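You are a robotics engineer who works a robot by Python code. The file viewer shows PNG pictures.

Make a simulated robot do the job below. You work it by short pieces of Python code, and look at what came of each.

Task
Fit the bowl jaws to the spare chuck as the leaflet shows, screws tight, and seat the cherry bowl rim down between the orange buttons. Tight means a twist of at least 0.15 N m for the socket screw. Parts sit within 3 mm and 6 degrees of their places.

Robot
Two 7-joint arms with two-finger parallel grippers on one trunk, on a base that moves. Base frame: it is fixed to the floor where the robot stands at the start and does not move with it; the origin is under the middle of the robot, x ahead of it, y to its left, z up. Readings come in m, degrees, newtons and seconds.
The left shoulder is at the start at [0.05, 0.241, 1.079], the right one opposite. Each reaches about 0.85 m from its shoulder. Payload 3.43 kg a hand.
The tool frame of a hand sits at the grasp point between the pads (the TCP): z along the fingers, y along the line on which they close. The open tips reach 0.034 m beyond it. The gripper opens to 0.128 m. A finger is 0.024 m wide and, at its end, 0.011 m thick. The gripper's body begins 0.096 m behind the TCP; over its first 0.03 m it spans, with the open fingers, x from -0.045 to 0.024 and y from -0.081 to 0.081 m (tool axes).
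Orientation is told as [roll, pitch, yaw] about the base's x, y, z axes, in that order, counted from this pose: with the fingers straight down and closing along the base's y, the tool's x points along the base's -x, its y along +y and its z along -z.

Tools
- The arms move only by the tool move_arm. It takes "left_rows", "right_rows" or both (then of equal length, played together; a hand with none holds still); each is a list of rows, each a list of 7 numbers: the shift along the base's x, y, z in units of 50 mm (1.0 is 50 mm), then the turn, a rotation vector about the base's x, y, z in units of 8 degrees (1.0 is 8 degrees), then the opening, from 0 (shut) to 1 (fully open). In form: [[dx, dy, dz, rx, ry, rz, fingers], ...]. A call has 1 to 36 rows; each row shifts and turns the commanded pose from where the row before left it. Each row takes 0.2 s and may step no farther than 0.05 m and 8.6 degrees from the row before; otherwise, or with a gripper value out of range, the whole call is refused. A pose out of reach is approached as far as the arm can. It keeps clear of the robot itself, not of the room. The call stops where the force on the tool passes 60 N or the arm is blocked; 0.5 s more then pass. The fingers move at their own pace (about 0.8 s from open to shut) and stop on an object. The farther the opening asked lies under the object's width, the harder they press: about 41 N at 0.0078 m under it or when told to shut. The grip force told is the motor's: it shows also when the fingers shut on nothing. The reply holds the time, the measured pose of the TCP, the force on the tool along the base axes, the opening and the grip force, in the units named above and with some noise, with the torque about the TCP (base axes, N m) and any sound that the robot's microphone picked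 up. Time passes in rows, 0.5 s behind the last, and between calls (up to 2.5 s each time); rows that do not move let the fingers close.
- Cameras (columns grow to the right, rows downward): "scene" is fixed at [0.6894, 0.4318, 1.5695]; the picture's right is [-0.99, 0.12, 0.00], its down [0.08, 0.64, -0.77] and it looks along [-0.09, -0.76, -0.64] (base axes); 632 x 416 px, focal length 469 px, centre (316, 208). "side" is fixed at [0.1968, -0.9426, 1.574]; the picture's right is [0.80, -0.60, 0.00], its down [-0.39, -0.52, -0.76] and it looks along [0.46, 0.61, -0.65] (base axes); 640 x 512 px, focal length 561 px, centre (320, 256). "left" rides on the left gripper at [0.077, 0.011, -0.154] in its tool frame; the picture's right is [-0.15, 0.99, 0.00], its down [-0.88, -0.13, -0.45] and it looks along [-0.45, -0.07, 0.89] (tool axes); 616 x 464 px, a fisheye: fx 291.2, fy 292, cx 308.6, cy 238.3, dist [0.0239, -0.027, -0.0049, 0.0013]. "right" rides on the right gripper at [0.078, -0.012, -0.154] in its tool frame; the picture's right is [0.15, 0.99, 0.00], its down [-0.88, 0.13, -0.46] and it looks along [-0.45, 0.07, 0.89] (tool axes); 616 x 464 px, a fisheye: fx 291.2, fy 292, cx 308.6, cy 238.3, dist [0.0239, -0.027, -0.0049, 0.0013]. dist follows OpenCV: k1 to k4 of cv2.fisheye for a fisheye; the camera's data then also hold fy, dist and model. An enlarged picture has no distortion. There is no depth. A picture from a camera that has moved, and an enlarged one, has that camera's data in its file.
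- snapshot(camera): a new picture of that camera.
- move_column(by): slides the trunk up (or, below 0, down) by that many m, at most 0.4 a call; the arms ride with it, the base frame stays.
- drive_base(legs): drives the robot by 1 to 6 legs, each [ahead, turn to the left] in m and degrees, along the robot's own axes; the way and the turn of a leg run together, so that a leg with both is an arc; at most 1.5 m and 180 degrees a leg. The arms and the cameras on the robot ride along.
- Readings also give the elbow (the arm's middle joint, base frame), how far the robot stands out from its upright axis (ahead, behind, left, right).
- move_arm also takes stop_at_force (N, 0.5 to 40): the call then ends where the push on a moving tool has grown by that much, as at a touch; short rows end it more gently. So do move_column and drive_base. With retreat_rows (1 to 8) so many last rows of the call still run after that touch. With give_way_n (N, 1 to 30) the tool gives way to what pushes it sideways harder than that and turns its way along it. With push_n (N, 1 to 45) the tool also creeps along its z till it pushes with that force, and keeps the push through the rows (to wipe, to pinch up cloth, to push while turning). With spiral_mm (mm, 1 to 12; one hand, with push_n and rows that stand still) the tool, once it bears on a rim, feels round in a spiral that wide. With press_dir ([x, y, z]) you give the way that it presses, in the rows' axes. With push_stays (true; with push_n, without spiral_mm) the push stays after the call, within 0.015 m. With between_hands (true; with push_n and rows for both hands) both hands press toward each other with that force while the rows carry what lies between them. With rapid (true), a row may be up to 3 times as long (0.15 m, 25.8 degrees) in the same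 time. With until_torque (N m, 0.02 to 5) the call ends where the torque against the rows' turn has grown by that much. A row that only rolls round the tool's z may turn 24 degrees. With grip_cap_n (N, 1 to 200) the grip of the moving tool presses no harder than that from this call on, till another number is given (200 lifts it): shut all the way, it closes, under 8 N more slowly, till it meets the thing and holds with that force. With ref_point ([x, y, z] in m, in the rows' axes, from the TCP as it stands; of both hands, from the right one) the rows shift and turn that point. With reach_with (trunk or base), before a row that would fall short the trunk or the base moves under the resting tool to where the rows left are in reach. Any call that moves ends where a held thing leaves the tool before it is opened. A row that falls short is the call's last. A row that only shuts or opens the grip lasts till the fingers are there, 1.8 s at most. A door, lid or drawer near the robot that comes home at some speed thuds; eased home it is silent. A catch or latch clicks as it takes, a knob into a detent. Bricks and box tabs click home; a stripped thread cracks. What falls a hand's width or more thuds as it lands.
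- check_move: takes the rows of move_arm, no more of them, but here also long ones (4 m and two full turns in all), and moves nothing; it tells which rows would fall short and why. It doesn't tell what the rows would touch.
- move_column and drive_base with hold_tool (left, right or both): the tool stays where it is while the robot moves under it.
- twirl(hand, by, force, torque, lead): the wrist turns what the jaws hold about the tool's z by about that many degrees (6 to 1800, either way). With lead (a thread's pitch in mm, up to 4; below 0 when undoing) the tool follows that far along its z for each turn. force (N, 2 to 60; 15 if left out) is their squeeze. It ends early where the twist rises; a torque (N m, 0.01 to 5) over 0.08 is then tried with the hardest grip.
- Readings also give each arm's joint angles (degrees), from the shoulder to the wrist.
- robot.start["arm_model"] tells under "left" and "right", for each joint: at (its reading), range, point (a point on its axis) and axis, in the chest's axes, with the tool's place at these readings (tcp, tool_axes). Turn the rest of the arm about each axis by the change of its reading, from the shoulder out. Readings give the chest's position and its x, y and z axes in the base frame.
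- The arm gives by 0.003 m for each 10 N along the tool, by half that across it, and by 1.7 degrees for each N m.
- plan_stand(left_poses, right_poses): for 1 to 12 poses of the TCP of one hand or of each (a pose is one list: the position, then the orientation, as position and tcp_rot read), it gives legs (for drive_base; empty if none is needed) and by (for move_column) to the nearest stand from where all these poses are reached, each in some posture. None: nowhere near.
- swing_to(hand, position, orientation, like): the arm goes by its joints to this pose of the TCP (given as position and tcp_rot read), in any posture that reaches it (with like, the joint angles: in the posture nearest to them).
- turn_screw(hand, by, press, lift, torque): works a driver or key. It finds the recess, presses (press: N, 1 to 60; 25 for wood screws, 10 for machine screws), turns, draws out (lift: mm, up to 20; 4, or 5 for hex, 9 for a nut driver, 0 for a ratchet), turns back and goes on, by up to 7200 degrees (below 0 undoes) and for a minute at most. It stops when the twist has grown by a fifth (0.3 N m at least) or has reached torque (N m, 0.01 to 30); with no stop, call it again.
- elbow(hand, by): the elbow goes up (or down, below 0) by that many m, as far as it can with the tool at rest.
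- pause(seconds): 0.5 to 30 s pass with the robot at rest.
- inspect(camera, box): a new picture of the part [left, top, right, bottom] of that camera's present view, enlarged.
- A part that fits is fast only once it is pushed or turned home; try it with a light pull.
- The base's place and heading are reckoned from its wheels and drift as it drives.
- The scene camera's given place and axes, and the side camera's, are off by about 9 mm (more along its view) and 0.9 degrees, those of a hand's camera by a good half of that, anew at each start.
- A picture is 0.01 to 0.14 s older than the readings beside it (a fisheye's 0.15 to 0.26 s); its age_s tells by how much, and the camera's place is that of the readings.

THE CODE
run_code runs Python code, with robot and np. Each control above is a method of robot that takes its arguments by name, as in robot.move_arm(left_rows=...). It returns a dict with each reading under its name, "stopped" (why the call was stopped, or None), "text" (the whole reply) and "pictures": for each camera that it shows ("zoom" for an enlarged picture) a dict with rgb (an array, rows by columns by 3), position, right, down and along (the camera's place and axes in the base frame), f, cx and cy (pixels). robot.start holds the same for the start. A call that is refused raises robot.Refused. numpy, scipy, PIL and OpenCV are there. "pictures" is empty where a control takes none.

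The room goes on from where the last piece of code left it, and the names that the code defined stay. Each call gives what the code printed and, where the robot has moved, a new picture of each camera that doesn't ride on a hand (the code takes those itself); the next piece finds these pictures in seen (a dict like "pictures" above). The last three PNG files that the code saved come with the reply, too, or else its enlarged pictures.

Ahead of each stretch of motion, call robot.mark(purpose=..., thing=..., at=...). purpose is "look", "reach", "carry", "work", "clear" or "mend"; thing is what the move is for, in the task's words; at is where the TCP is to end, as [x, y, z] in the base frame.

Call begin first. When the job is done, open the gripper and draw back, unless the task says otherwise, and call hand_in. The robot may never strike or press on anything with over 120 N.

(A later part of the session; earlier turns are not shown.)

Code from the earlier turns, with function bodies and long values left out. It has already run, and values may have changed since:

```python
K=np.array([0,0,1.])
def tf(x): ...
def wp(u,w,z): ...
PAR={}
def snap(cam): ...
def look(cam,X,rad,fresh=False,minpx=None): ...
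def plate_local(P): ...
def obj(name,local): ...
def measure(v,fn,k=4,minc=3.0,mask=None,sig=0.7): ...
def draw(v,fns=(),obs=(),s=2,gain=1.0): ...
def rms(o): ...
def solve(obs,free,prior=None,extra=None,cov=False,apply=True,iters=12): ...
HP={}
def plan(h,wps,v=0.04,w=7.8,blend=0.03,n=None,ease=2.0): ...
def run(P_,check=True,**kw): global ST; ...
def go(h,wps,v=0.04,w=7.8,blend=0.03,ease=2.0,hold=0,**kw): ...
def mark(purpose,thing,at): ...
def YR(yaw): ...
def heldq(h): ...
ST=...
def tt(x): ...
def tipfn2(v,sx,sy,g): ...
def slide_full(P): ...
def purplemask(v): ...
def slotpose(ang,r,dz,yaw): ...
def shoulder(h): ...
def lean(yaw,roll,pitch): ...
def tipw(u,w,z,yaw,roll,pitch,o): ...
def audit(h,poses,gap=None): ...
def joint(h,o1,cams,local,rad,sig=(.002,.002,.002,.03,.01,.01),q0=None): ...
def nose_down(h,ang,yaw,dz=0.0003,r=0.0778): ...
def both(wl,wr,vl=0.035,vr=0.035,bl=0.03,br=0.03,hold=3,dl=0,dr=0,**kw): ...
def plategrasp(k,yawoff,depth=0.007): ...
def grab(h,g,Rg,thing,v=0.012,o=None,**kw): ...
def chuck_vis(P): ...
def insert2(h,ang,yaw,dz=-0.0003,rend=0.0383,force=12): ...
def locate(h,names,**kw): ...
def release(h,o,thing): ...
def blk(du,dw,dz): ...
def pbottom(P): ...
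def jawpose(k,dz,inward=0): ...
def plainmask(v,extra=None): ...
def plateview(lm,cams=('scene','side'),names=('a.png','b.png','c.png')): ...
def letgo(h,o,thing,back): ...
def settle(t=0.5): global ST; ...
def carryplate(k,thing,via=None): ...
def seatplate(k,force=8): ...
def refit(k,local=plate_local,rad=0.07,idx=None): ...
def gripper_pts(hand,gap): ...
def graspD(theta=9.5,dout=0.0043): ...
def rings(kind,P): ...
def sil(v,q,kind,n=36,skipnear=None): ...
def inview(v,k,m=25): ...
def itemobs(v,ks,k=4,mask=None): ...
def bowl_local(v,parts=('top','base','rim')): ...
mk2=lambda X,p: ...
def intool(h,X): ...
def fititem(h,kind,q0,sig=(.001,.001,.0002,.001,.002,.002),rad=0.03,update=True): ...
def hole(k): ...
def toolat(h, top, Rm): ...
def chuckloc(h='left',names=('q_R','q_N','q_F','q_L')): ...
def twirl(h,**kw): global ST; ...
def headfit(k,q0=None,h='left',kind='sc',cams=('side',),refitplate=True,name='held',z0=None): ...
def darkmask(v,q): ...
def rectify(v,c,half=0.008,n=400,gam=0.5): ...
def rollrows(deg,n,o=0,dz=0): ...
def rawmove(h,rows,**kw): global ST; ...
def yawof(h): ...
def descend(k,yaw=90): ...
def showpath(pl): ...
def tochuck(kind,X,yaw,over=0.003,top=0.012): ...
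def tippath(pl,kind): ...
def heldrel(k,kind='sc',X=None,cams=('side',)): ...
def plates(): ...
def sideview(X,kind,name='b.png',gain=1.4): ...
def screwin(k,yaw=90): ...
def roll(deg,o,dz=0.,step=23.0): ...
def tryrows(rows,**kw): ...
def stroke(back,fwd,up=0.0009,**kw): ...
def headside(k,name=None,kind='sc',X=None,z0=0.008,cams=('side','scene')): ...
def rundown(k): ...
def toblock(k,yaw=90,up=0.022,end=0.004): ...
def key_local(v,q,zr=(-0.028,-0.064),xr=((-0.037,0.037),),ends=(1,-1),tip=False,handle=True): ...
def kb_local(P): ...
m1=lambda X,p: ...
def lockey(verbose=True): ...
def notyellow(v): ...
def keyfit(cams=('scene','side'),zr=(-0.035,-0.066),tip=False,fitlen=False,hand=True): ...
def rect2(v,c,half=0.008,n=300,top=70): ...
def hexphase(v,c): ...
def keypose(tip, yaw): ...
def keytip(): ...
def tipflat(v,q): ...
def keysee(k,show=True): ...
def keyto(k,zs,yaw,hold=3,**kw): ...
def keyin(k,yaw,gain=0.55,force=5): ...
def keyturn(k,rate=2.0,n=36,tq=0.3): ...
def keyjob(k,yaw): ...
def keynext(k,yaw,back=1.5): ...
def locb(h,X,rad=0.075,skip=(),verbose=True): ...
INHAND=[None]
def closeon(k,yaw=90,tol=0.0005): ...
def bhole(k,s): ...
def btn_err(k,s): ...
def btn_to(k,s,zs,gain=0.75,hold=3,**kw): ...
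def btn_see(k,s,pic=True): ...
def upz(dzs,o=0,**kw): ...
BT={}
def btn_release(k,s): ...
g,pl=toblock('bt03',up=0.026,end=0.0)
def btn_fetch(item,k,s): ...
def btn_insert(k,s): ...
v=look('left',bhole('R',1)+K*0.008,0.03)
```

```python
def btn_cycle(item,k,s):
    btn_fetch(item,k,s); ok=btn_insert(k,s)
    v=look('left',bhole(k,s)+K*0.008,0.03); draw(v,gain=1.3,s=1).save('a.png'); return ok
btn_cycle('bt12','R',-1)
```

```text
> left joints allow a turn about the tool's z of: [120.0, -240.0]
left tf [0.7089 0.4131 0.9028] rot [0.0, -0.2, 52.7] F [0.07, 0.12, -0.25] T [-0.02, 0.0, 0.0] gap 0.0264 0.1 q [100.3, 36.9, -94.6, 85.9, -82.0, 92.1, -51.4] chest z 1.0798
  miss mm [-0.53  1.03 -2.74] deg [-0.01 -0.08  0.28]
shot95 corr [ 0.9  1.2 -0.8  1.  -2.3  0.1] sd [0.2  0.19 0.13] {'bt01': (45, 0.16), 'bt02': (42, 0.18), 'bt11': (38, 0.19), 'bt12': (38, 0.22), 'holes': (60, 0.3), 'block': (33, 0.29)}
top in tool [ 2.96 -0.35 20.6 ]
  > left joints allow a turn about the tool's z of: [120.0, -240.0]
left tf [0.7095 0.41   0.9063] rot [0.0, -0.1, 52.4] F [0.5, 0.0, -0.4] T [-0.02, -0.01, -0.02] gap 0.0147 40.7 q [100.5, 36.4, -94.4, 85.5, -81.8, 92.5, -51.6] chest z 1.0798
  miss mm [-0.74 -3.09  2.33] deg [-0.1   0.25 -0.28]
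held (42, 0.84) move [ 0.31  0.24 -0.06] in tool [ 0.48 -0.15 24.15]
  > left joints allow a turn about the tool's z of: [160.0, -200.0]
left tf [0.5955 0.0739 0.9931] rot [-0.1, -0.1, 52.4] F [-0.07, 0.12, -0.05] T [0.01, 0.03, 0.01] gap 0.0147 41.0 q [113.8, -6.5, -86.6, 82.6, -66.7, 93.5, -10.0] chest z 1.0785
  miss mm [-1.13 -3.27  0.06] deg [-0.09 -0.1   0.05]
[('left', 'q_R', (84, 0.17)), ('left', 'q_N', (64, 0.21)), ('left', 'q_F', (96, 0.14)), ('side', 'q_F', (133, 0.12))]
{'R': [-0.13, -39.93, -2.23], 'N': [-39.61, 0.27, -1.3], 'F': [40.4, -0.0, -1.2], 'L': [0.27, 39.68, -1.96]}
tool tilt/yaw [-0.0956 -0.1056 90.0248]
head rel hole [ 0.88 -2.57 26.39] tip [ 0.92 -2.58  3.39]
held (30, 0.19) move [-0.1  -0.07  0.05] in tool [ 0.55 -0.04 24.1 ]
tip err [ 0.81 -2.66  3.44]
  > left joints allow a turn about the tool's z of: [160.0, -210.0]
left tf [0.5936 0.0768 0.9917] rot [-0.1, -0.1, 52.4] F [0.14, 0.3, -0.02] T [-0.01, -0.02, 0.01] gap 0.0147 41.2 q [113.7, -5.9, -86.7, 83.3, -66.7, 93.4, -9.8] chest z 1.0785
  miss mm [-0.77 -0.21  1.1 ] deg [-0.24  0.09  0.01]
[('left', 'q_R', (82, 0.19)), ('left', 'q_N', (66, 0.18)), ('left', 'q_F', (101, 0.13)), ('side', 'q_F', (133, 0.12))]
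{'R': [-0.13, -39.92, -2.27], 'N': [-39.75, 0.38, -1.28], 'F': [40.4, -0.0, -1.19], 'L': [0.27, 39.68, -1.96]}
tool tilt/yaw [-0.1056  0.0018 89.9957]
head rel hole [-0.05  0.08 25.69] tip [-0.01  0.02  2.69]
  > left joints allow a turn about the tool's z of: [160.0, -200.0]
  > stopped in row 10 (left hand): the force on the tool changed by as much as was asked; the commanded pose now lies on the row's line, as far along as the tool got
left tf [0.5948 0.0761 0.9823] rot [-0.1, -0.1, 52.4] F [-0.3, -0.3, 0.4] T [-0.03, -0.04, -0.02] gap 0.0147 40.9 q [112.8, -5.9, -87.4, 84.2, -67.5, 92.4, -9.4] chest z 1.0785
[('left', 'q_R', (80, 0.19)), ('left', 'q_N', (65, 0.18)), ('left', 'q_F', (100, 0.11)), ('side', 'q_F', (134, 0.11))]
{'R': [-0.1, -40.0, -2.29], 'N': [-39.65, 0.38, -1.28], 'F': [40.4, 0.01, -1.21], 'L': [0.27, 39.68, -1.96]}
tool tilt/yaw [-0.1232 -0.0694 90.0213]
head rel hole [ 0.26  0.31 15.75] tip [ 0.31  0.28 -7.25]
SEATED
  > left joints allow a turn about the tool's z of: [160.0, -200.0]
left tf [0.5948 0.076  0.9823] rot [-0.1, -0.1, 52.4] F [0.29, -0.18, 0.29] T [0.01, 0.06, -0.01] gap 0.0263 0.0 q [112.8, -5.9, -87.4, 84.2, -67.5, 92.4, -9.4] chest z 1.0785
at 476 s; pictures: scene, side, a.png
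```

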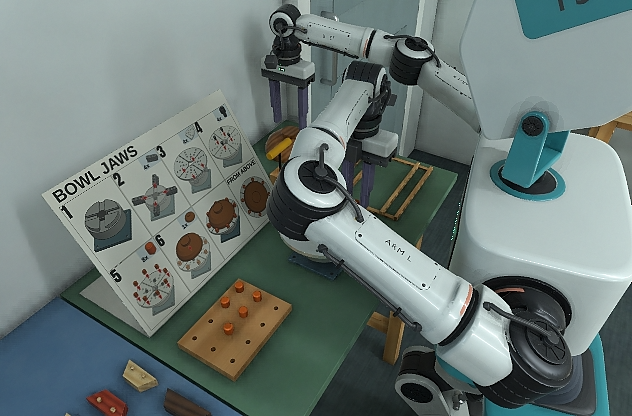

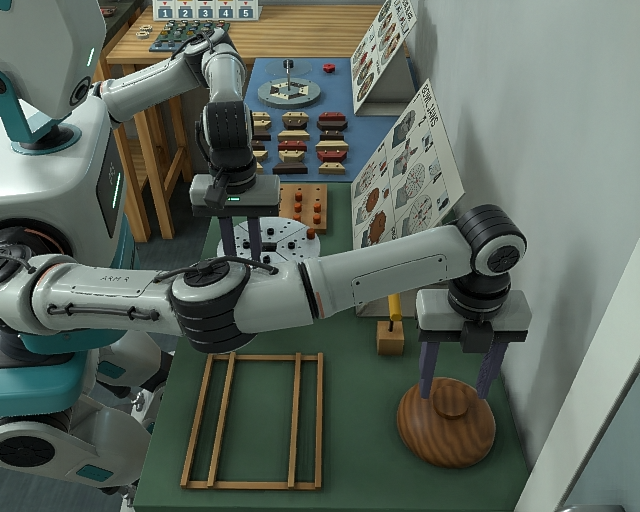

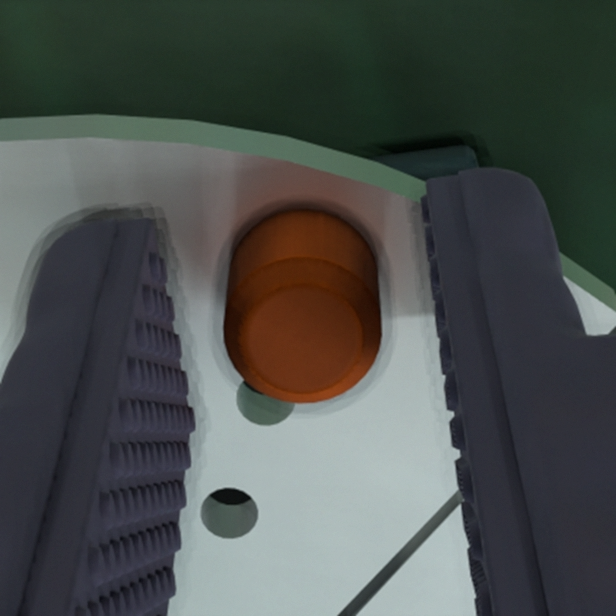

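```python
_plan0=plan
def plan(h,wps,v=0.04,w=7.8,blend=0.03,n=None,ease=2.0):
    return _plan0(h,wps,v,w,blend,n,ease=3.6 if ease==2.5 else ease)
btn_cycle('bt02','F',-1)
```

```text
> left joints allow a turn about the tool's z of: [120.0, -220.0]
left tf [0.6673 0.4116 0.9045] rot [0.1, 0.2, 52.3] F [0.17, 0.09, -0.18] T [0.0, 0.04, 0.02] gap 0.0263 0.0 q [100.9, 42.9, -93.8, 97.4, -81.6, 92.5, -46.1] chest z 1.0795
  miss mm [-1.06  0.35 -1.4 ] deg [-0.11 -0.01 -0.08]
shot100 corr [ 0.6  0.2 -1.2  0.9  0.6  1. ] sd [0.23 0.21 0.09] {'bt01': (36, 0.34), 'bt02': (34, 0.25), 'bt10': (46, 0.38), 'bt11': (46, 0.22), 'holes': (63, 0.24), 'block': (35, 0.32)}
top in tool [ 0.98 -0.91 21.38]
  > left joints allow a turn about the tool's z of: [120.0, -220.0]
left tf [0.6685 0.411  0.9073] rot [0.0, 0.2, 52.3] F [-0.1, -0.8, -0.5] T [0.0, 0.02, 0.0] gap 0.0145 40.7 q [101.0, 42.6, -93.7, 97.0, -81.4, 92.7, -46.2] chest z 1.0795
  miss mm [ 0.49 -0.68  0.08] deg [-0.07  0.06  0.04]
held (36, 0.46) move [0.48 0.18 0.13] in tool [ 0.2  -0.03 23.49]
  > left joints allow a turn about the tool's z of: [140.0, -210.0]
left tf [0.701  0.1192 0.993 ] rot [0.1, 0.2, 52.3] F [-0.03, -0.16, -0.13] T [0.0, -0.02, 0.01] gap 0.0145 41.1 q [109.5, -7.1, -88.6, 61.3, -72.4, 98.2, -30.6] chest z 1.0779
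  miss mm [-0.59  0.16  2.65] deg [-0.15  0.13 -0.03]
[('left', 'q_R', (145, 0.17)), ('left', 'q_N', (159, 0.13)), ('left', 'q_F', (75, 0.21)), ('left', 'q_L', (113, 0.09)), ('side', 'q_N', (139, 0.1)), ('side', 'q_F', (93, 0.11)), ('side', 'q_L', (147, 0.09))]
{'R': [-0.09, -39.96, -2.19], 'N': [-39.71, 0.3, -1.23], 'F': [40.4, 0.01, -1.18], 'L': [0.28, 39.69, -1.97]}
tool tilt/yaw [-0.0783  0.0547 89.9994]
head rel hole [ 0.13  0.37 27.04] tip [0.17 0.37 4.04]
held (34, 0.27) move [ 0.   -0.05  0.04] in tool [ 0.25 -0.04 23.45]
tip err [0.18 0.31 4.08]
  > left joints allow a turn about the tool's z of: [140.0, -210.0]
  > stopped in row 12 (left hand): the force on the tool changed by as much as was asked; the commanded pose now lies on the row's line, as far along as the tool got
left tf [0.7014 0.1181 0.9809] rot [-0.1, 0.1, 52.4] F [0.4, 0.2, 1.3] T [0.01, -0.02, 0.01] gap 0.0145 41.0 q [108.4, -6.6, -89.2, 62.7, -73.1, 96.9, -30.0] chest z 1.0779
[('left', 'q_R', (145, 0.17)), ('left', 'q_N', (159, 0.12)), ('left', 'q_F', (70, 0.42)), ('left', 'q_L', (104, 0.11)), ('side', 'q_N', (139, 0.1)), ('side', 'q_F', (73, 0.34)), ('side', 'q_L', (146, 0.09))]
{'R': [-0.15, -39.94, -2.22], 'N': [-39.71, 0.31, -1.24], 'F': [40.63, -0.04, -0.55], 'L': [0.27, 39.69, -1.97]}
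tool tilt/yaw [-0.2496  0.1171 90.0022]
head rel hole [ 0.11  0.09 15.74] tip [ 0.23  0.06 -7.26]
SEATED
  > left joints allow a turn about the tool's z of: [140.0, -210.0]
left tf [0.7013 0.118  0.9809] rot [-0.1, 0.1, 52.3] F [0.02, 0.02, 0.52] T [0.0, 0.0, 0.02] gap 0.0263 0.0 q [108.4, -6.6, -89.2, 62.7, -73.1, 96.9, -30.0] chest z 1.0779
at 488 s; pictures: scene, side, a.png
```

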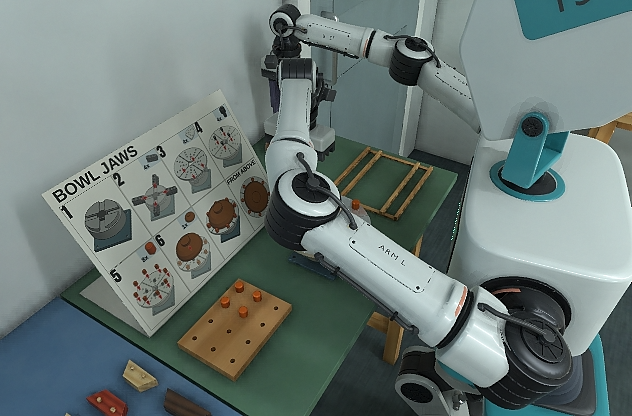

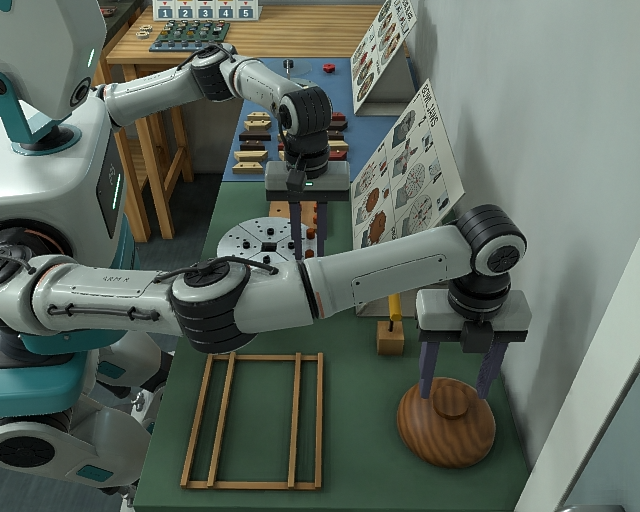

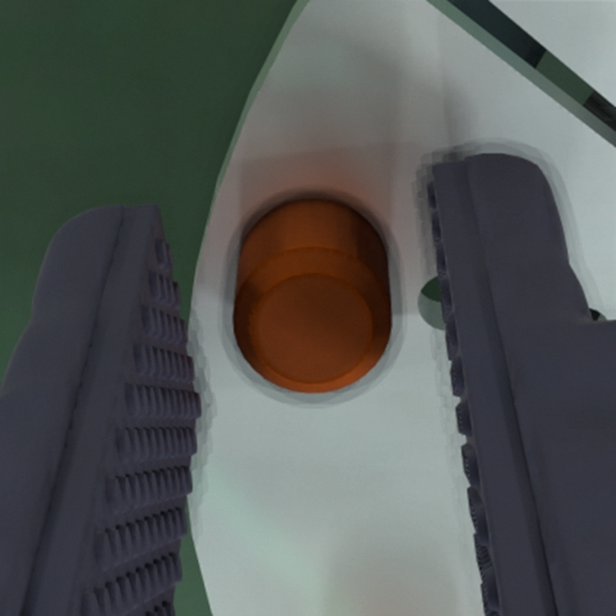

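```python
btn_cycle('bt11','N',1)
```

```text
> left joints allow a turn about the tool's z of: [120.0, -220.0]
left tf [0.7103 0.37   0.9058] rot [0.0, -0.2, 52.3] F [-0.02, -0.33, -0.15] T [-0.05, -0.01, -0.02] gap 0.0263 0.0 q [100.1, 31.8, -93.5, 86.0, -81.8, 92.6, -46.4] chest z 1.0798
  miss mm [ 0.17  1.98 -0.24] deg [ 0.18 -0.08 -0.09]
shot104 corr [ 0.4  0.  -1.2  1.1 -0.8  0.7] sd [0.17 0.15 0.12] {'bt00': (45, 0.4), 'bt01': (43, 0.11), 'bt10': (38, 0.31), 'bt11': (39, 0.15), 'holes': (89, 0.23), 'block': (34, 0.32)}
top in tool [ 2.53  0.38 22.66]
  > left joints allow a turn about the tool's z of: [120.0, -220.0]
left tf [0.7093 0.3678 0.9069] rot [0.0, -0.3, 52.3] F [-0.4, 0.5, 0.5] T [0.0, 0.01, 0.04] gap 0.0143 41.5 q [100.1, 31.5, -93.4, 86.0, -81.7, 92.7, -46.2] chest z 1.0798
  miss mm [-0.3  -1.62  0.13] deg [-0.11  0.04  0.02]
held (36, 0.3) move [ 0.19 -0.43  0.01] in tool [ 1.01  0.03 23.57]
  > left joints allow a turn about the tool's z of: [170.0, -230.0]
left tf [0.5507 0.1201 0.9935] rot [0.3, 0.1, 52.4] F [-0.22, 0.0, 0.11] T [0.0, -0.04, 0.01] gap 0.0143 41.4 q [114.3, 3.3, -84.3, 98.7, -64.7, 92.8, -3.1] chest z 1.0768
  miss mm [-0.66 -2.48  2.15] deg [-0.06  0.32 -0.01]
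[('left', 'q_R', (137, 0.15)), ('left', 'q_N', (77, 0.18)), ('left', 'q_F', (131, 0.13)), ('left', 'q_L', (94, 0.15)), ('side', 'q_N', (119, 0.11)), ('side', 'q_F', (128, 0.11)), ('side', 'q_L', (156, 0.11))]
{'R': [-0.03, -40.01, -2.22], 'N': [-39.7, 0.29, -1.24], 'F': [40.42, -0.14, -0.38], 'L': [0.29, 39.7, -1.93]}
tool tilt/yaw [ 0.2696  0.0875 90.0796]
head rel hole [-0.66 -1.26 27.68] tip [-0.76 -1.42  4.68]
held (30, 0.17) move [ 0.06 -0.06  0.02] in tool [ 1.06 -0.03 23.56]
tip err [-0.7  -1.48  4.7 ]
  > left joints allow a turn about the tool's z of: [170.0, -230.0]
left tf [0.552  0.1196 0.9924] rot [0.3, 0.1, 52.4] F [-0.15, -0.03, -0.31] T [-0.01, -0.02, 0.01] gap 0.0143 41.4 q [114.1, 3.4, -84.4, 98.7, -64.8, 92.7, -3.3] chest z 1.0768
  miss mm [-0.71 -0.87  0.79] deg [-0.02  0.05 -0.06]
[('left', 'q_R', (141, 0.18)), ('left', 'q_N', (75, 0.21)), ('left', 'q_F', (128, 0.14)), ('left', 'q_L', (91, 0.11)), ('side', 'q_N', (117, 0.12)), ('side', 'q_F', (129, 0.11)), ('side', 'q_L', (156, 0.1))]
{'R': [-0.03, -39.99, -2.2], 'N': [-39.71, 0.3, -1.24], 'F': [40.44, -0.14, -0.37], 'L': [0.28, 39.69, -1.93]}
tool tilt/yaw [ 0.2489  0.091  90.0811]
head rel hole [ 0.43 -0.65 26.65] tip [ 0.33 -0.82  3.65]
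  > left joints allow a turn about the tool's z of: [170.0, -230.0]
  > stopped in row 7 (left hand): the force on the tool changed by as much as was asked; the commanded pose now lies on the row's line, as far along as the tool got
left tf [0.5536 0.1201 0.9877] rot [0.3, 0.1, 52.4] F [0.2, 0.4, 1.0] T [0.02, 0.0, -0.04] gap 0.0143 41.1 q [113.7, 3.5, -84.8, 99.2, -65.3, 92.3, -3.1] chest z 1.0768
[('left', 'q_R', (137, 0.17)), ('left', 'q_N', (76, 0.22)), ('left', 'q_F', (131, 0.15)), ('left', 'q_L', (90, 0.12)), ('side', 'q_N', (114, 0.18)), ('side', 'q_F', (129, 0.11)), ('side', 'q_L', (156, 0.1))]
{'R': [-0.06, -39.95, -2.23], 'N': [-39.75, 0.34, -1.02], 'F': [40.43, -0.14, -0.38], 'L': [0.28, 39.7, -1.94]}
tool tilt/yaw [ 0.2724  0.1105 90.0831]
head rel hole [ 0.54  0.43 22.1 ] tip [ 0.43  0.25 -0.9 ]
NOT SEATED
at 499 s; pictures: scene, side, a.png
```

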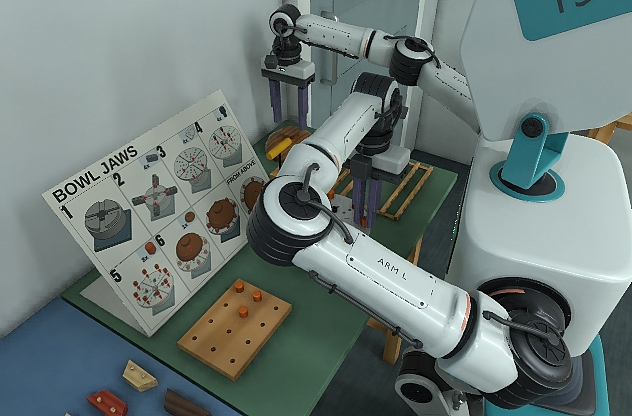

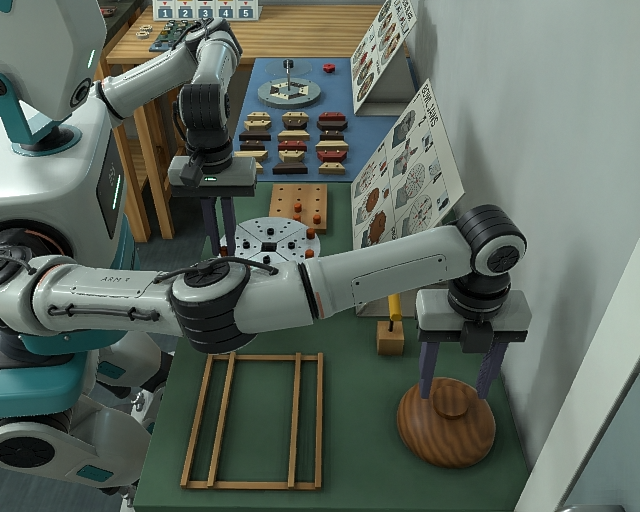

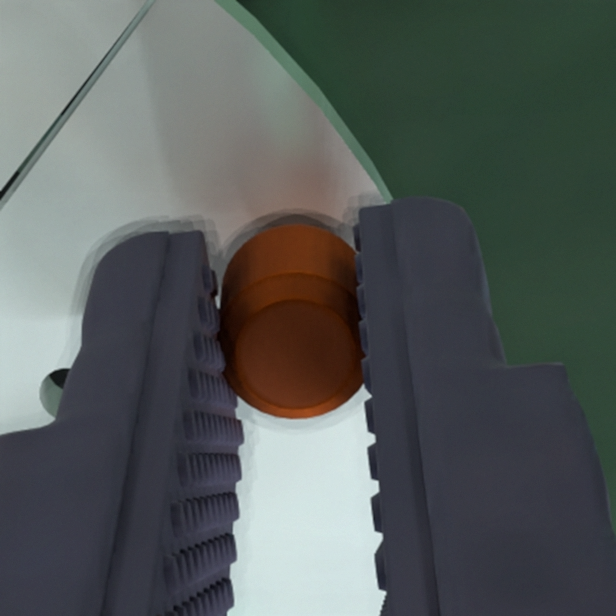

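```python
def btn_finish(k,s):
    z0=btn_err(k,s)[2]
    btn_to(k,s,[z0,z0-0.0008]+[z for z in(-0.003,-0.0047,-0.0063,-0.0076,-0.0087,-0.0095) if z<z0-0.001],gain=1.0,hold=2,stop_at_force=5); btn_see(k,s,pic=False)
    ok=btn_err(k,s)[2]<-0.0066; print('SEATED' if ok else 'NOT SEATED')
    if ok: btn_release(k,s)
    v=look('left',bhole(k,s)+K*0.008,0.03); draw(v,gain=1.3,s=1).save('a.png'); return ok
btn_finish('N',1)
```

```text
> left joints allow a turn about the tool's z of: [170.0, -220.0]
  > stopped in row 9 (left hand): the force on the tool changed by as much as was asked; the commanded pose now lies on the row's line, as far along as the tool got
left tf [0.5525 0.1216 0.9816] rot [0.1, 0.4, 52.4] F [0.3, -0.2, 1.4] T [0.02, -0.03, 0.04] gap 0.0143 41.2 q [113.2, 3.7, -85.2, 100.1, -66.0, 91.5, -2.7] chest z 1.0768
[('left', 'q_R', (135, 0.16)), ('left', 'q_N', (74, 0.36)), ('left', 'q_F', (130, 0.15)), ('left', 'q_L', (83, 0.14)), ('side', 'q_F', (128, 0.11)), ('side', 'q_L', (156, 0.1))]
{'R': [-0.05, -39.97, -2.23], 'N': [-40.04, 0.42, -0.9], 'F': [40.42, -0.12, -0.42], 'L': [0.29, 39.68, -1.94]}
tool tilt/yaw [ 0.0699  0.1885 90.035 ]
head rel hole [ 0.2   0.16 15.87] tip [ 0.18 -0.04 -7.13]
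SEATED
  > left joints allow a turn about the tool's z of: [170.0, -220.0]
left tf [0.5524 0.1216 0.9816] rot [0.1, 0.4, 52.4] F [0.27, 0.28, 0.57] T [-0.02, -0.04, -0.02] gap 0.0265 0.0 q [113.2, 3.7, -85.2, 100.1, -66.0, 91.5, -2.7] chest z 1.0768
at 502 s; pictures: scene, side, a.png
```

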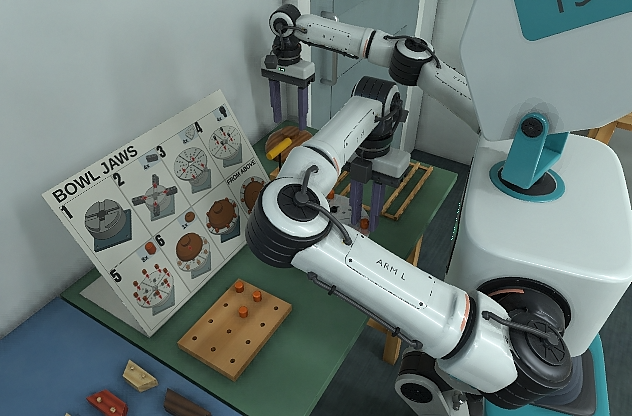

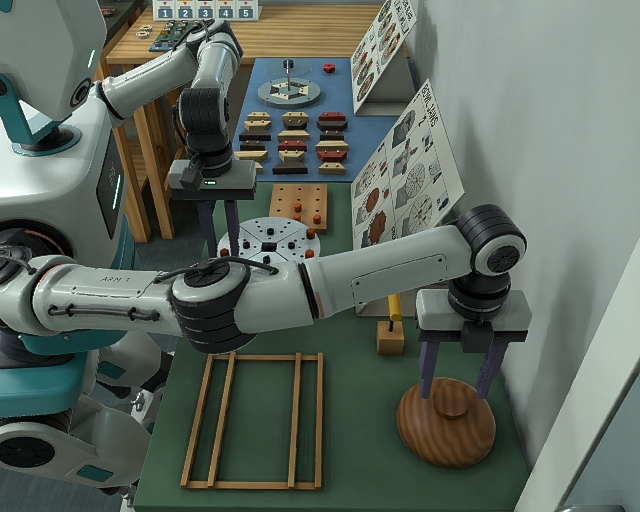

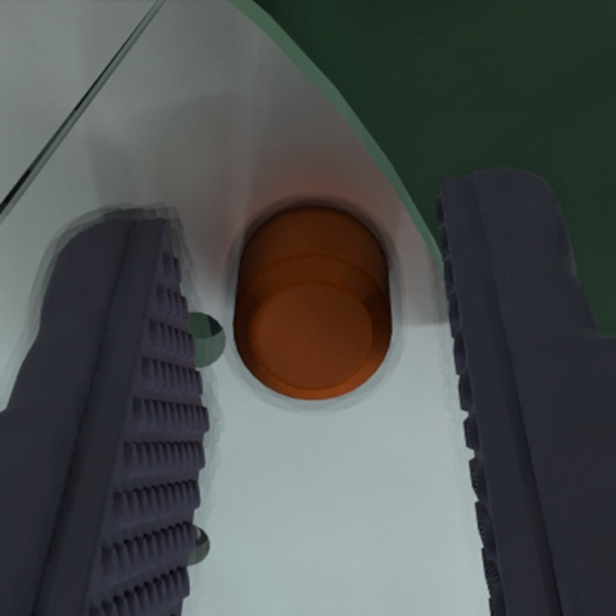

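```python
btn_cycle('bt01','N',-1)
```

```text
> left joints allow a turn about the tool's z of: [130.0, -210.0]
left tf [0.6688 0.369  0.9062] rot [0.1, 0.4, 52.4] F [-0.16, -0.07, -0.3] T [0.01, -0.02, 0.0] gap 0.0265 0.1 q [100.0, 37.5, -91.6, 97.5, -81.3, 93.3, -40.3] chest z 1.0771
  miss mm [-0.45 -1.2  -0.35] deg [-0.24  0.24  0.  ]
shot110 corr [ 1.4  1.1 -0.8  0.5 -1.6  0.4] sd [0.22 0.2  0.11] {'bt00': (38, 0.47), 'bt01': (37, 0.31), 'bt10': (46, 0.39), 'holes': (78, 0.24), 'block': (36, 0.22)}
top in tool [ 0.66  0.14 22.99]
  > left joints allow a turn about the tool's z of: [130.0, -210.0]
left tf [0.6689 0.3687 0.9062] rot [0.3, 0.0, 52.3] F [-0.12, 0.09, -0.06] T [-0.03, 0.0, 0.0] gap 0.0145 40.8 q [100.0, 37.2, -91.7, 97.2, -81.3, 93.5, -40.3] chest z 1.0771
  miss mm [ 0.16 -2.64  1.68] deg [ 0.33  0.13 -0.1 ]
held (36, 0.65) move [0.07 0.29 0.17] in tool [ 0.01 -0.02 23.09]
  > left joints allow a turn about the tool's z of: [170.0, -230.0]
left tf [0.5553 0.1821 0.9919] rot [0.1, -0.1, 52.4] F [0.15, -0.14, -0.24] T [0.01, 0.0, 0.03] gap 0.0145 40.7 q [113.3, 14.4, -84.5, 106.7, -65.1, 93.9, -6.2] chest z 1.077
  miss mm [ 1.64 -0.38  0.69] deg [ 0.02  0.12 -0.01]
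[('left', 'q_R', (141, 0.14)), ('left', 'q_N', (128, 0.18)), ('left', 'q_F', (133, 0.16)), ('left', 'q_L', (128, 0.15)), ('side', 'q_N', (133, 0.11)), ('side', 'q_F', (127, 0.1)), ('side', 'q_L', (155, 0.11))]
{'R': [-0.06, -39.97, -2.19], 'N': [-39.7, 0.41, -0.93], 'F': [40.43, -0.12, -0.41], 'L': [0.28, 39.67, -1.96]}
tool tilt/yaw [ 0.0539 -0.097  90.0347]
head rel hole [ 1.14  0.79 26.03] tip [1.23 0.81 3.03]
held (30, 0.28) move [-0.02 -0.07  0.09] in tool [ 0.08  0.   23.01]
tip err [1.21 0.73 3.11]
  > left joints allow a turn about the tool's z of: [170.0, -230.0]
  > stopped in row 11 (left hand): the force on the tool changed by as much as was asked; the commanded pose now lies on the row's line, as far along as the tool got
left tf [0.5537 0.1816 0.9813] rot [0.0, -0.1, 52.4] F [0.2, -0.1, 1.7] T [-0.01, -0.02, 0.0] gap 0.0145 40.7 q [112.3, 14.5, -85.3, 107.9, -66.2, 92.9, -5.6] chest z 1.077
[('left', 'q_R', (140, 0.16)), ('left', 'q_N', (117, 0.16)), ('left', 'q_F', (130, 0.19)), ('left', 'q_L', (131, 0.12)), ('side', 'q_N', (113, 0.21)), ('side', 'q_F', (128, 0.1)), ('side', 'q_L', (154, 0.12))]
{'R': [-0.06, -39.97, -2.24], 'N': [-39.86, 0.42, -1.34], 'F': [40.43, -0.13, -0.41], 'L': [0.27, 39.68, -1.96]}
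tool tilt/yaw [ 0.001  -0.0878 90.0236]
head rel hole [ 0.    0.35 15.67] tip [ 0.12  0.36 -7.33]
SEATED
  > left joints allow a turn about the tool's z of: [170.0, -230.0]
left tf [0.5537 0.1817 0.9812] rot [0.0, -0.1, 52.4] F [-0.1, -0.3, 0.15] T [-0.03, 0.01, 0.03] gap 0.0263 0.0 q [112.3, 14.5, -85.3, 107.9, -66.2, 92.9, -5.6] chest z 1.077
at 513 s; pictures: scene, side, a.png
```

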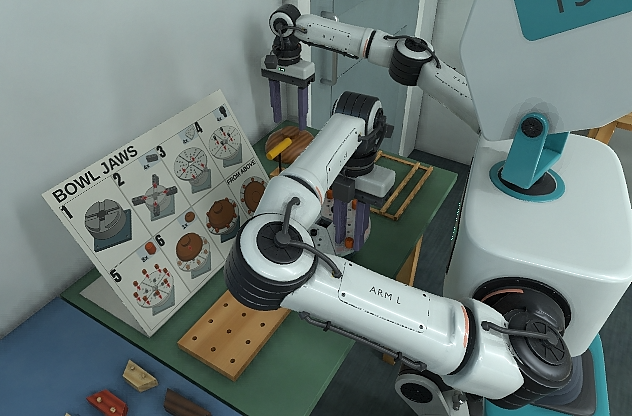

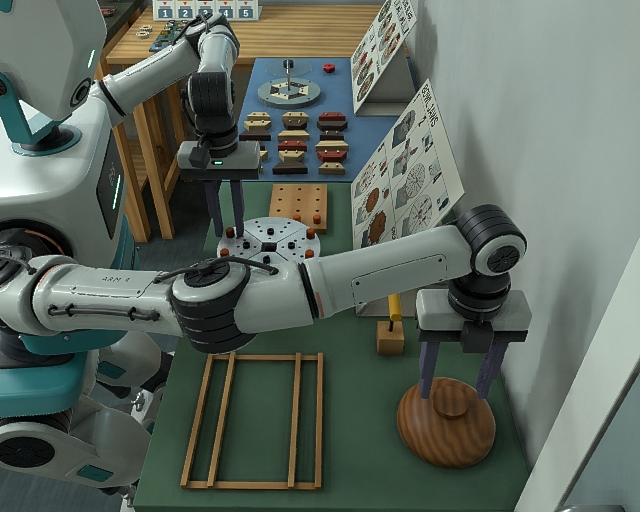

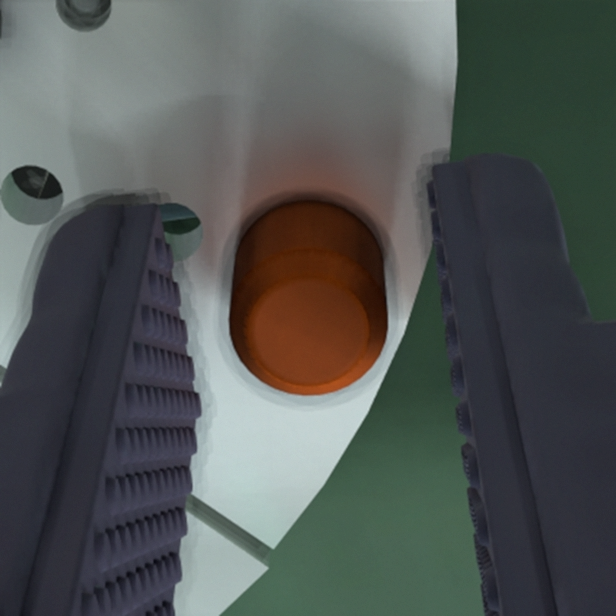

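```python
g,pl=toblock('bt00',up=0.026,end=0.0); showpath(pl)
btn_cycle('bt00','L',1)
```

```text
[0.554 0.181 0.954] r 0.080 over plate 12
[0.558 0.186 0.967] r 0.078 over plate 25
[0.573 0.205 0.967] r 0.077 over plate 26
[0.593 0.231 0.967] r 0.088 over plate 26
[0.613 0.257 0.967] r 0.108 over plate 26
[0.632 0.282 0.958] r 0.132 over plate 16
[0.648 0.303 0.937] r 0.154 over plate -4
[0.663 0.321 0.914] r 0.175 over plate -27
[0.667 0.327 0.892] r 0.181 over plate -50
[0.667 0.327 0.877] r 0.181 over plate -64
[0.667 0.327 0.872] r 0.181 over plate -70
  > left joints allow a turn about the tool's z of: [130.0, -210.0]
left tf [0.6667 0.328  0.9062] rot [0.1, -0.1, 52.4] F [0.21, 0.02, -0.23] T [-0.04, 0.04, 0.01] gap 0.0263 0.1 q [100.2, 31.8, -92.1, 97.3, -81.0, 92.2, -35.0] chest z 1.0792
  miss mm [-1.53  1.67 -1.54] deg [ 0.02  0.05 -0.11]
shot114 corr [ 0.8 -0.7 -0.3 -0.5 -2.7  1.5] sd [0.27 0.24 0.17] {'bt00': (40, 0.4), 'bt10': (41, 0.43), 'holes': (49, 0.13), 'block': (34, 0.31)}
top in tool [ 1.79 -0.19 22.24]
  > left joints allow a turn about the tool's z of: [130.0, -210.0]
left tf [0.668  0.3266 0.9064] rot [0.1, -0.1, 52.4] F [0.4, -0.5, -0.5] T [0.0, -0.03, 0.01] gap 0.0147 41.0 q [100.4, 31.6, -92.0, 97.0, -80.8, 92.4, -35.0] chest z 1.0792
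  miss mm [ 0.04 -0.35  1.85] deg [0.06 0.12 0.04]
held (35, 0.34) move [0.49 0.02 0.01] in tool [ 0.98  0.01 24.62]
  > left joints allow a turn about the tool's z of: [160.0, -230.0]
left tf [0.5986 0.2247 0.992 ] rot [0.0, -0.1, 52.4] F [0.11, 0.27, -0.16] T [-0.03, 0.04, -0.02] gap 0.0147 41.4 q [110.8, 19.9, -85.4, 102.2, -68.3, 97.0, -16.0] chest z 1.0764
  miss mm [ 0.35 -0.36 -0.8 ] deg [0.01 0.   0.03]
[('left', 'q_R', (145, 0.18)), ('left', 'q_N', (150, 0.19)), ('left', 'q_F', (138, 0.17)), ('left', 'q_L', (147, 0.13)), ('side', 'q_N', (126, 0.13)), ('side', 'q_F', (126, 0.12)), ('side', 'q_L', (151, 0.11))]
{'R': [-0.04, -39.99, -2.22], 'N': [-39.73, 0.33, -1.39], 'F': [40.42, -0.12, -0.43], 'L': [0.27, 39.67, -1.95]}
tool tilt/yaw [ 0.004  -0.0796 90.0485]
head rel hole [ 0.27 -0.03 24.98] tip [ 0.33 -0.02  1.98]
held (28, 0.3) move [ 0.04 -0.04  0.04] in tool [ 1.03 -0.03 24.58]
tip err [ 0.37 -0.08  2.02]
  > left joints allow a turn about the tool's z of: [160.0, -230.0]
left tf [0.5983 0.2252 0.9822] rot [0.0, -0.1, 52.4] F [0.29, 0.79, 2.52] T [-0.02, 0.02, 0.01] gap 0.0147 41.5 q [109.9, 20.1, -86.0, 103.1, -69.2, 96.1, -15.7] chest z 1.0764
  miss mm [-1.06 -0.65  1.14] deg [-0.15  0.06 -0.  ]
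[('left', 'q_R', (144, 0.16)), ('left', 'q_N', (149, 0.2)), ('left', 'q_F', (139, 0.22)), ('left', 'q_L', (144, 0.21)), ('side', 'q_N', (125, 0.11)), ('side', 'q_F', (128, 0.14)), ('side', 'q_L', (138, 0.62))]
{'R': [-0.08, -39.95, -2.17], 'N': [-39.75, 0.33, -1.35], 'F': [40.42, -0.08, -0.41], 'L': [0.16, 40.02, -1.72]}
tool tilt/yaw [ 0.0047 -0.1104 90.098 ]
head rel hole [ 0.38 -0.22 15.57] tip [ 0.44 -0.22 -7.43]
SEATED
  > left joints allow a turn about the tool's z of: [160.0, -230.0]
left tf [0.598  0.2251 0.982 ] rot [0.0, -0.1, 52.4] F [0.4, -0.1, -0.3] T [0.01, 0.0, 0.0] gap 0.0262 0.0 q [109.8, 20.2, -86.0, 103.2, -69.4, 96.0, -15.6] chest z 1.0764
at 523 s; pictures: scene, side, a.png
```

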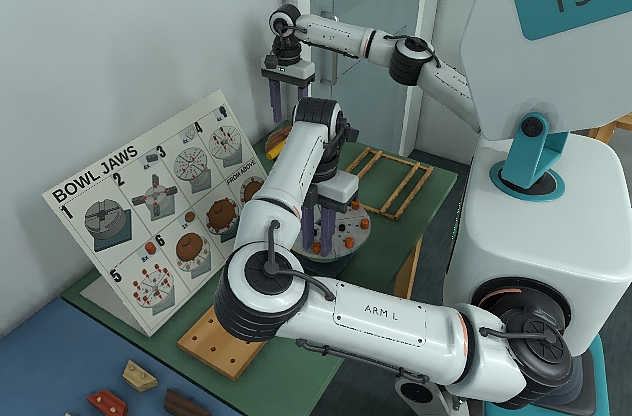

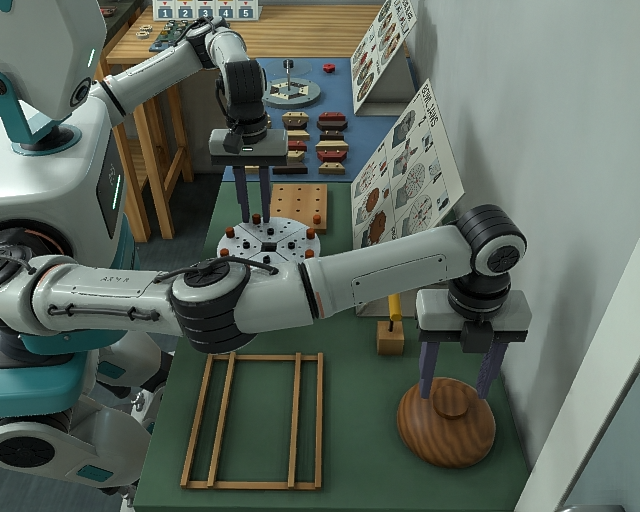

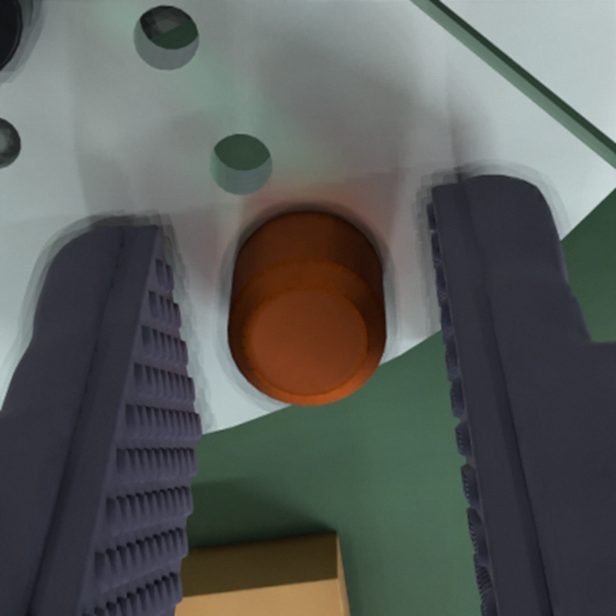

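```python
btn_cycle('bt10','L',-1)
```

```text
> left joints allow a turn about the tool's z of: [130.0, -230.0]
left tf [0.7094 0.3241 0.9064] rot [0.0, -0.1, 52.4] F [0.25, 0.04, -0.4] T [0.0, 0.0, -0.05] gap 0.0262 0.0 q [100.2, 26.1, -92.8, 85.3, -81.1, 92.5, -41.2] chest z 1.0763
  miss mm [-1.03 -1.36 -0.12] deg [ 0.02 -0.05 -0.03]
shot118 corr [ 1.1 -0.7 -0.7  0.6  0.   0.9] sd [0.24 0.21 0.2 ] {'bt10': (37, 0.34), 'holes': (88, 0.19), 'block': (34, 0.36)}
top in tool [-1.17  0.13 23.19]
  > left joints allow a turn about the tool's z of: [130.0, -230.0]
left tf [0.7095 0.324  0.9065] rot [0.0, -0.1, 52.4] F [-0.18, -0.42, -0.13] T [0.0, -0.03, -0.01] gap 0.0142 41.0 q [100.2, 26.1, -92.8, 85.3, -81.0, 92.5, -41.3] chest z 1.0763
  miss mm [-1.06 -0.17  0.79] deg [-0.02  0.01 -0.06]
held (36, 0.38) move [ 0.17  0.23 -0.02] in tool [-1.25 -0.04 23.46]
  > left joints allow a turn about the tool's z of: [140.0, -230.0]
left tf [0.6593 0.2218 0.9923] rot [0.0, -0.1, 52.4] F [0.09, 0.12, -0.05] T [0.0, 0.03, 0.01] gap 0.0142 41.7 q [109.4, 14.7, -87.2, 87.4, -71.5, 98.3, -25.9] chest z 1.0765
  miss mm [-0.2   0.01  0.59] deg [-0.02 -0.01  0.11]
[('left', 'q_R', (133, 0.25)), ('left', 'q_N', (141, 0.2)), ('left', 'q_F', (139, 0.22)), ('left', 'q_L', (137, 0.13)), ('side', 'q_N', (128, 0.13)), ('side', 'q_F', (128, 0.11)), ('side', 'q_L', (138, 0.1))]
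{'R': [-0.04, -40.0, -2.12], 'N': [-39.72, 0.33, -1.38], 'F': [40.43, -0.14, -0.4], 'L': [0.29, 39.62, -1.8]}
tool tilt/yaw [ 0.0276 -0.1042 90.0639]
head rel hole [-0.11  1.33 25.81] tip [-0.11  1.34  2.81]
held (31, 0.39) move [ 0.01 -0.02  0.03] in tool [-1.22 -0.05 23.43]
tip err [-0.11  1.31  2.84]
  > left joints allow a turn about the tool's z of: [150.0, -230.0]
  > stopped in row 11 (left hand): the force on the tool changed by as much as was asked; the commanded pose now lies on the row's line, as far along as the tool got
left tf [0.6592 0.2203 0.9806] rot [0.0, 0.0, 52.4] F [0.2, 0.0, 0.8] T [0.01, 0.03, 0.01] gap 0.0142 41.1 q [108.4, 14.7, -87.8, 88.0, -72.3, 97.4, -25.6] chest z 1.0765
[('left', 'q_R', (135, 0.27)), ('left', 'q_N', (144, 0.22)), ('left', 'q_F', (138, 0.24)), ('left', 'q_L', (134, 0.17)), ('side', 'q_N', (129, 0.14)), ('side', 'q_F', (129, 0.13)), ('side', 'q_L', (126, 0.12))]
{'R': [-0.11, -40.02, -2.17], 'N': [-39.72, 0.32, -1.39], 'F': [40.42, -0.15, -0.45], 'L': [0.27, 39.7, -1.96]}
tool tilt/yaw [ 0.052  -0.0889 90.0459]
head rel hole [ 0.44  0.19 15.88] tip [ 0.42  0.19 -7.12]
SEATED
  > left joints allow a turn about the tool's z of: [150.0, -230.0]
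left tf [0.6592 0.2203 0.9806] rot [0.0, 0.0, 52.4] F [0.01, -0.08, 0.22] T [0.0, 0.01, 0.01] gap 0.0264 0.2 q [108.4, 14.7, -87.8, 88.0, -72.3, 97.4, -25.6] chest z 1.0765
at 532 s; pictures: scene, side, a.png
```

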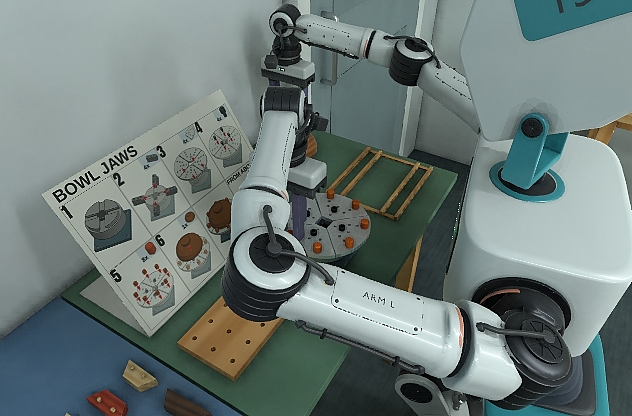

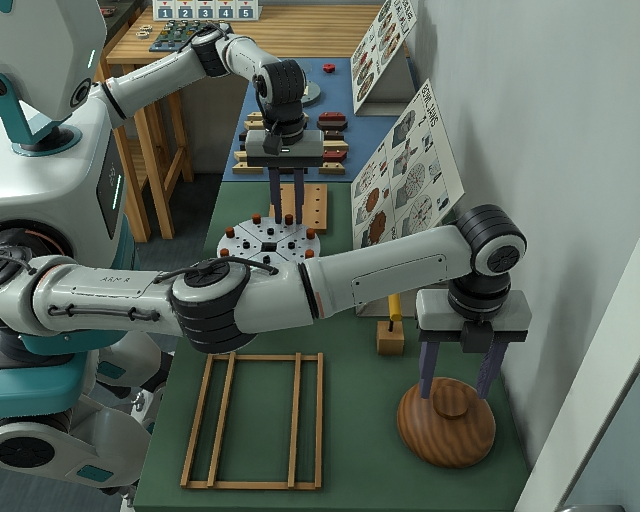

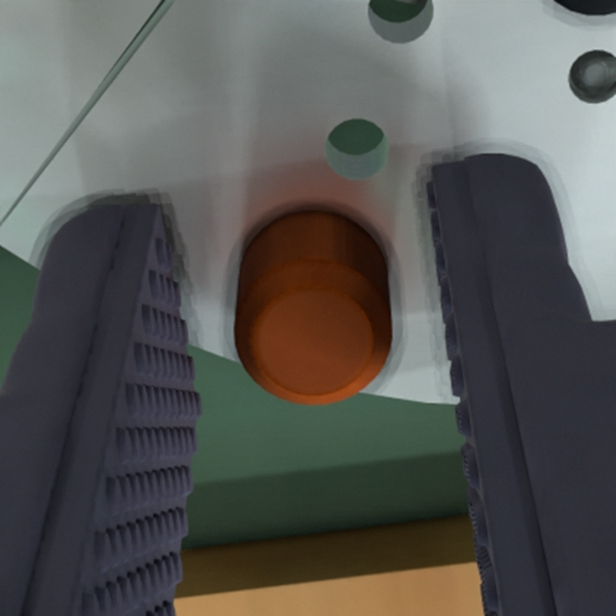

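```python
p,Rm=HP['left']; park=wp(0.665,0.47,1.015)
mark('clear','orange button',park)
go('left',[(p+K*0.034,Rm,0.21),(park,Rm,0.4)],v=0.04,blend=0.02,ease=2.5,hold=1)
for k in 'RNFL': refit('q_'+k,idx=[0,1,3])
def buttons(show=True):
    snap('scene'); snap('side'); out={}
    for n,(k,s) in BT.items():
        X=bhole(k,s); q0=np.r_[X+K*0.0161,0,0,0]; PAR[n]=q0.copy(); oo=[]
        for c in('scene','side'):
            v=look(c,q0[:3]-K*0.008,0.015,minpx=18); o=measure(v,obj(n,sil(v,q0,'bt')),5,minc=6,sig=1.0)
            if len(o['idx'])>35 and rms(o)[1]<2.5: oo.append(o)
        solve(oo,{n:[0,1,2]},{n:(q0,np.array([.0002,.0002,.002,1,1,1]))})
        d=tf(PAR[n][:3]-PAR['chuck'][:3])*1000; print(n,'rel hole',np.round(tf(PAR[n][:3]-X)*1000,2),'r %.2f'%np.hypot(d[0],d[1]),[(o['v']['cam'],rms(o)) for o in oo])
buttons()
from scipy.optimize import minimize
Bc=np.array([PAR[n][:2] for n in BT]); f=lambda c:-np.linalg.norm(Bc-c,axis=1).min()
r=minimize(f,PAR['chuck'][:2],method='Nelder-Mead',options=dict(xatol=1e-6,fatol=1e-7,initial_simplex=PAR['chuck'][:2]+np.array([[0,0],[.0005,0],[0,.0005]])))
CEN=np.r_[r.x,PAR['q_R'][2]]; print('best centre',tf(CEN-PAR['chuck'][:3])*1000,'free radius',-r.fun-0.008)
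v=look('scene',PAR['chuck'][:3]+K*0.02,0.085); draw(v,gain=1.4).save('a.png')
```

```text
> left joints allow a turn about the tool's z of: [110.0, -230.0]
left tf [0.6657 0.4699 1.0136] rot [-0.1, -0.3, 52.3] F [-0.3, 0.3, -0.2] T [0.02, 0.01, -0.02] gap 0.0516 0.1 q [111.8, 45.2, -89.8, 87.0, -75.4, 106.2, -56.8] chest z 1.0756
  miss mm [ 0.44 -0.86 -1.51] deg [-0.01 -0.15 -0.04]
q_R scene (133, 0.1) (133, 0.24)
q_R side (75, 0.68) (75, 1.13)
q_R [ -0.0592 -39.9339  16.8118] -92.21456549336888 [ 0.0759 -0.0749]
q_N scene (135, 0.14) (135, 0.2)
q_N side (131, 0.12) (131, 0.14)
q_N [-39.7285   0.3437  16.8342] 178.65298787990193 [0.0291 0.0311]
q_F scene (133, 0.12) (133, 0.19)
q_F side (127, 0.12) (127, 0.13)
q_F [40.4383 -0.0948 16.766 ] -0.4094139830910374 [0.0497 0.0291]
q_L scene (128, 0.13) (128, 0.14)
q_L side (132, 0.13) (132, 0.12)
q_L [ 0.2616 39.7062 16.7992] 88.04334939279892 [0.0304 0.0263]
b_F+1 rel hole [-0.35 -0.15 16.2 ] r 80.10 [('scene', (48, 0.27))]
b_R+1 rel hole [-0.11 -0.02 15.86] r 80.47 [('scene', (46, 0.21))]
b_R-1 rel hole [ 0.21  0.13 16.02] r 79.15 [('scene', (48, 0.2))]
b_F-1 rel hole [-0.    0.05 16.08] r 80.31 [('scene', (48, 0.2))]
b_N+1 rel hole [ 0.24  0.17 16.12] r 79.69 [('scene', (48, 0.22))]
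b_N-1 rel hole [ 0.04  0.28 16.05] r 79.60 [('scene', (48, 0.25)), ('side', (47, 0.23))]
b_L+1 rel hole [ 0.06  0.11 16.53] r 80.22 [('scene', (48, 0.25))]
b_L-1 rel hole [ 0.22  0.27 16.21] r 79.64 [('scene', (48, 0.19))]
best centre [ 0.7937 -0.0825 16.8118] free radius 0.07139752788827033
at 536 s; pictures: scene, side, a.png
```

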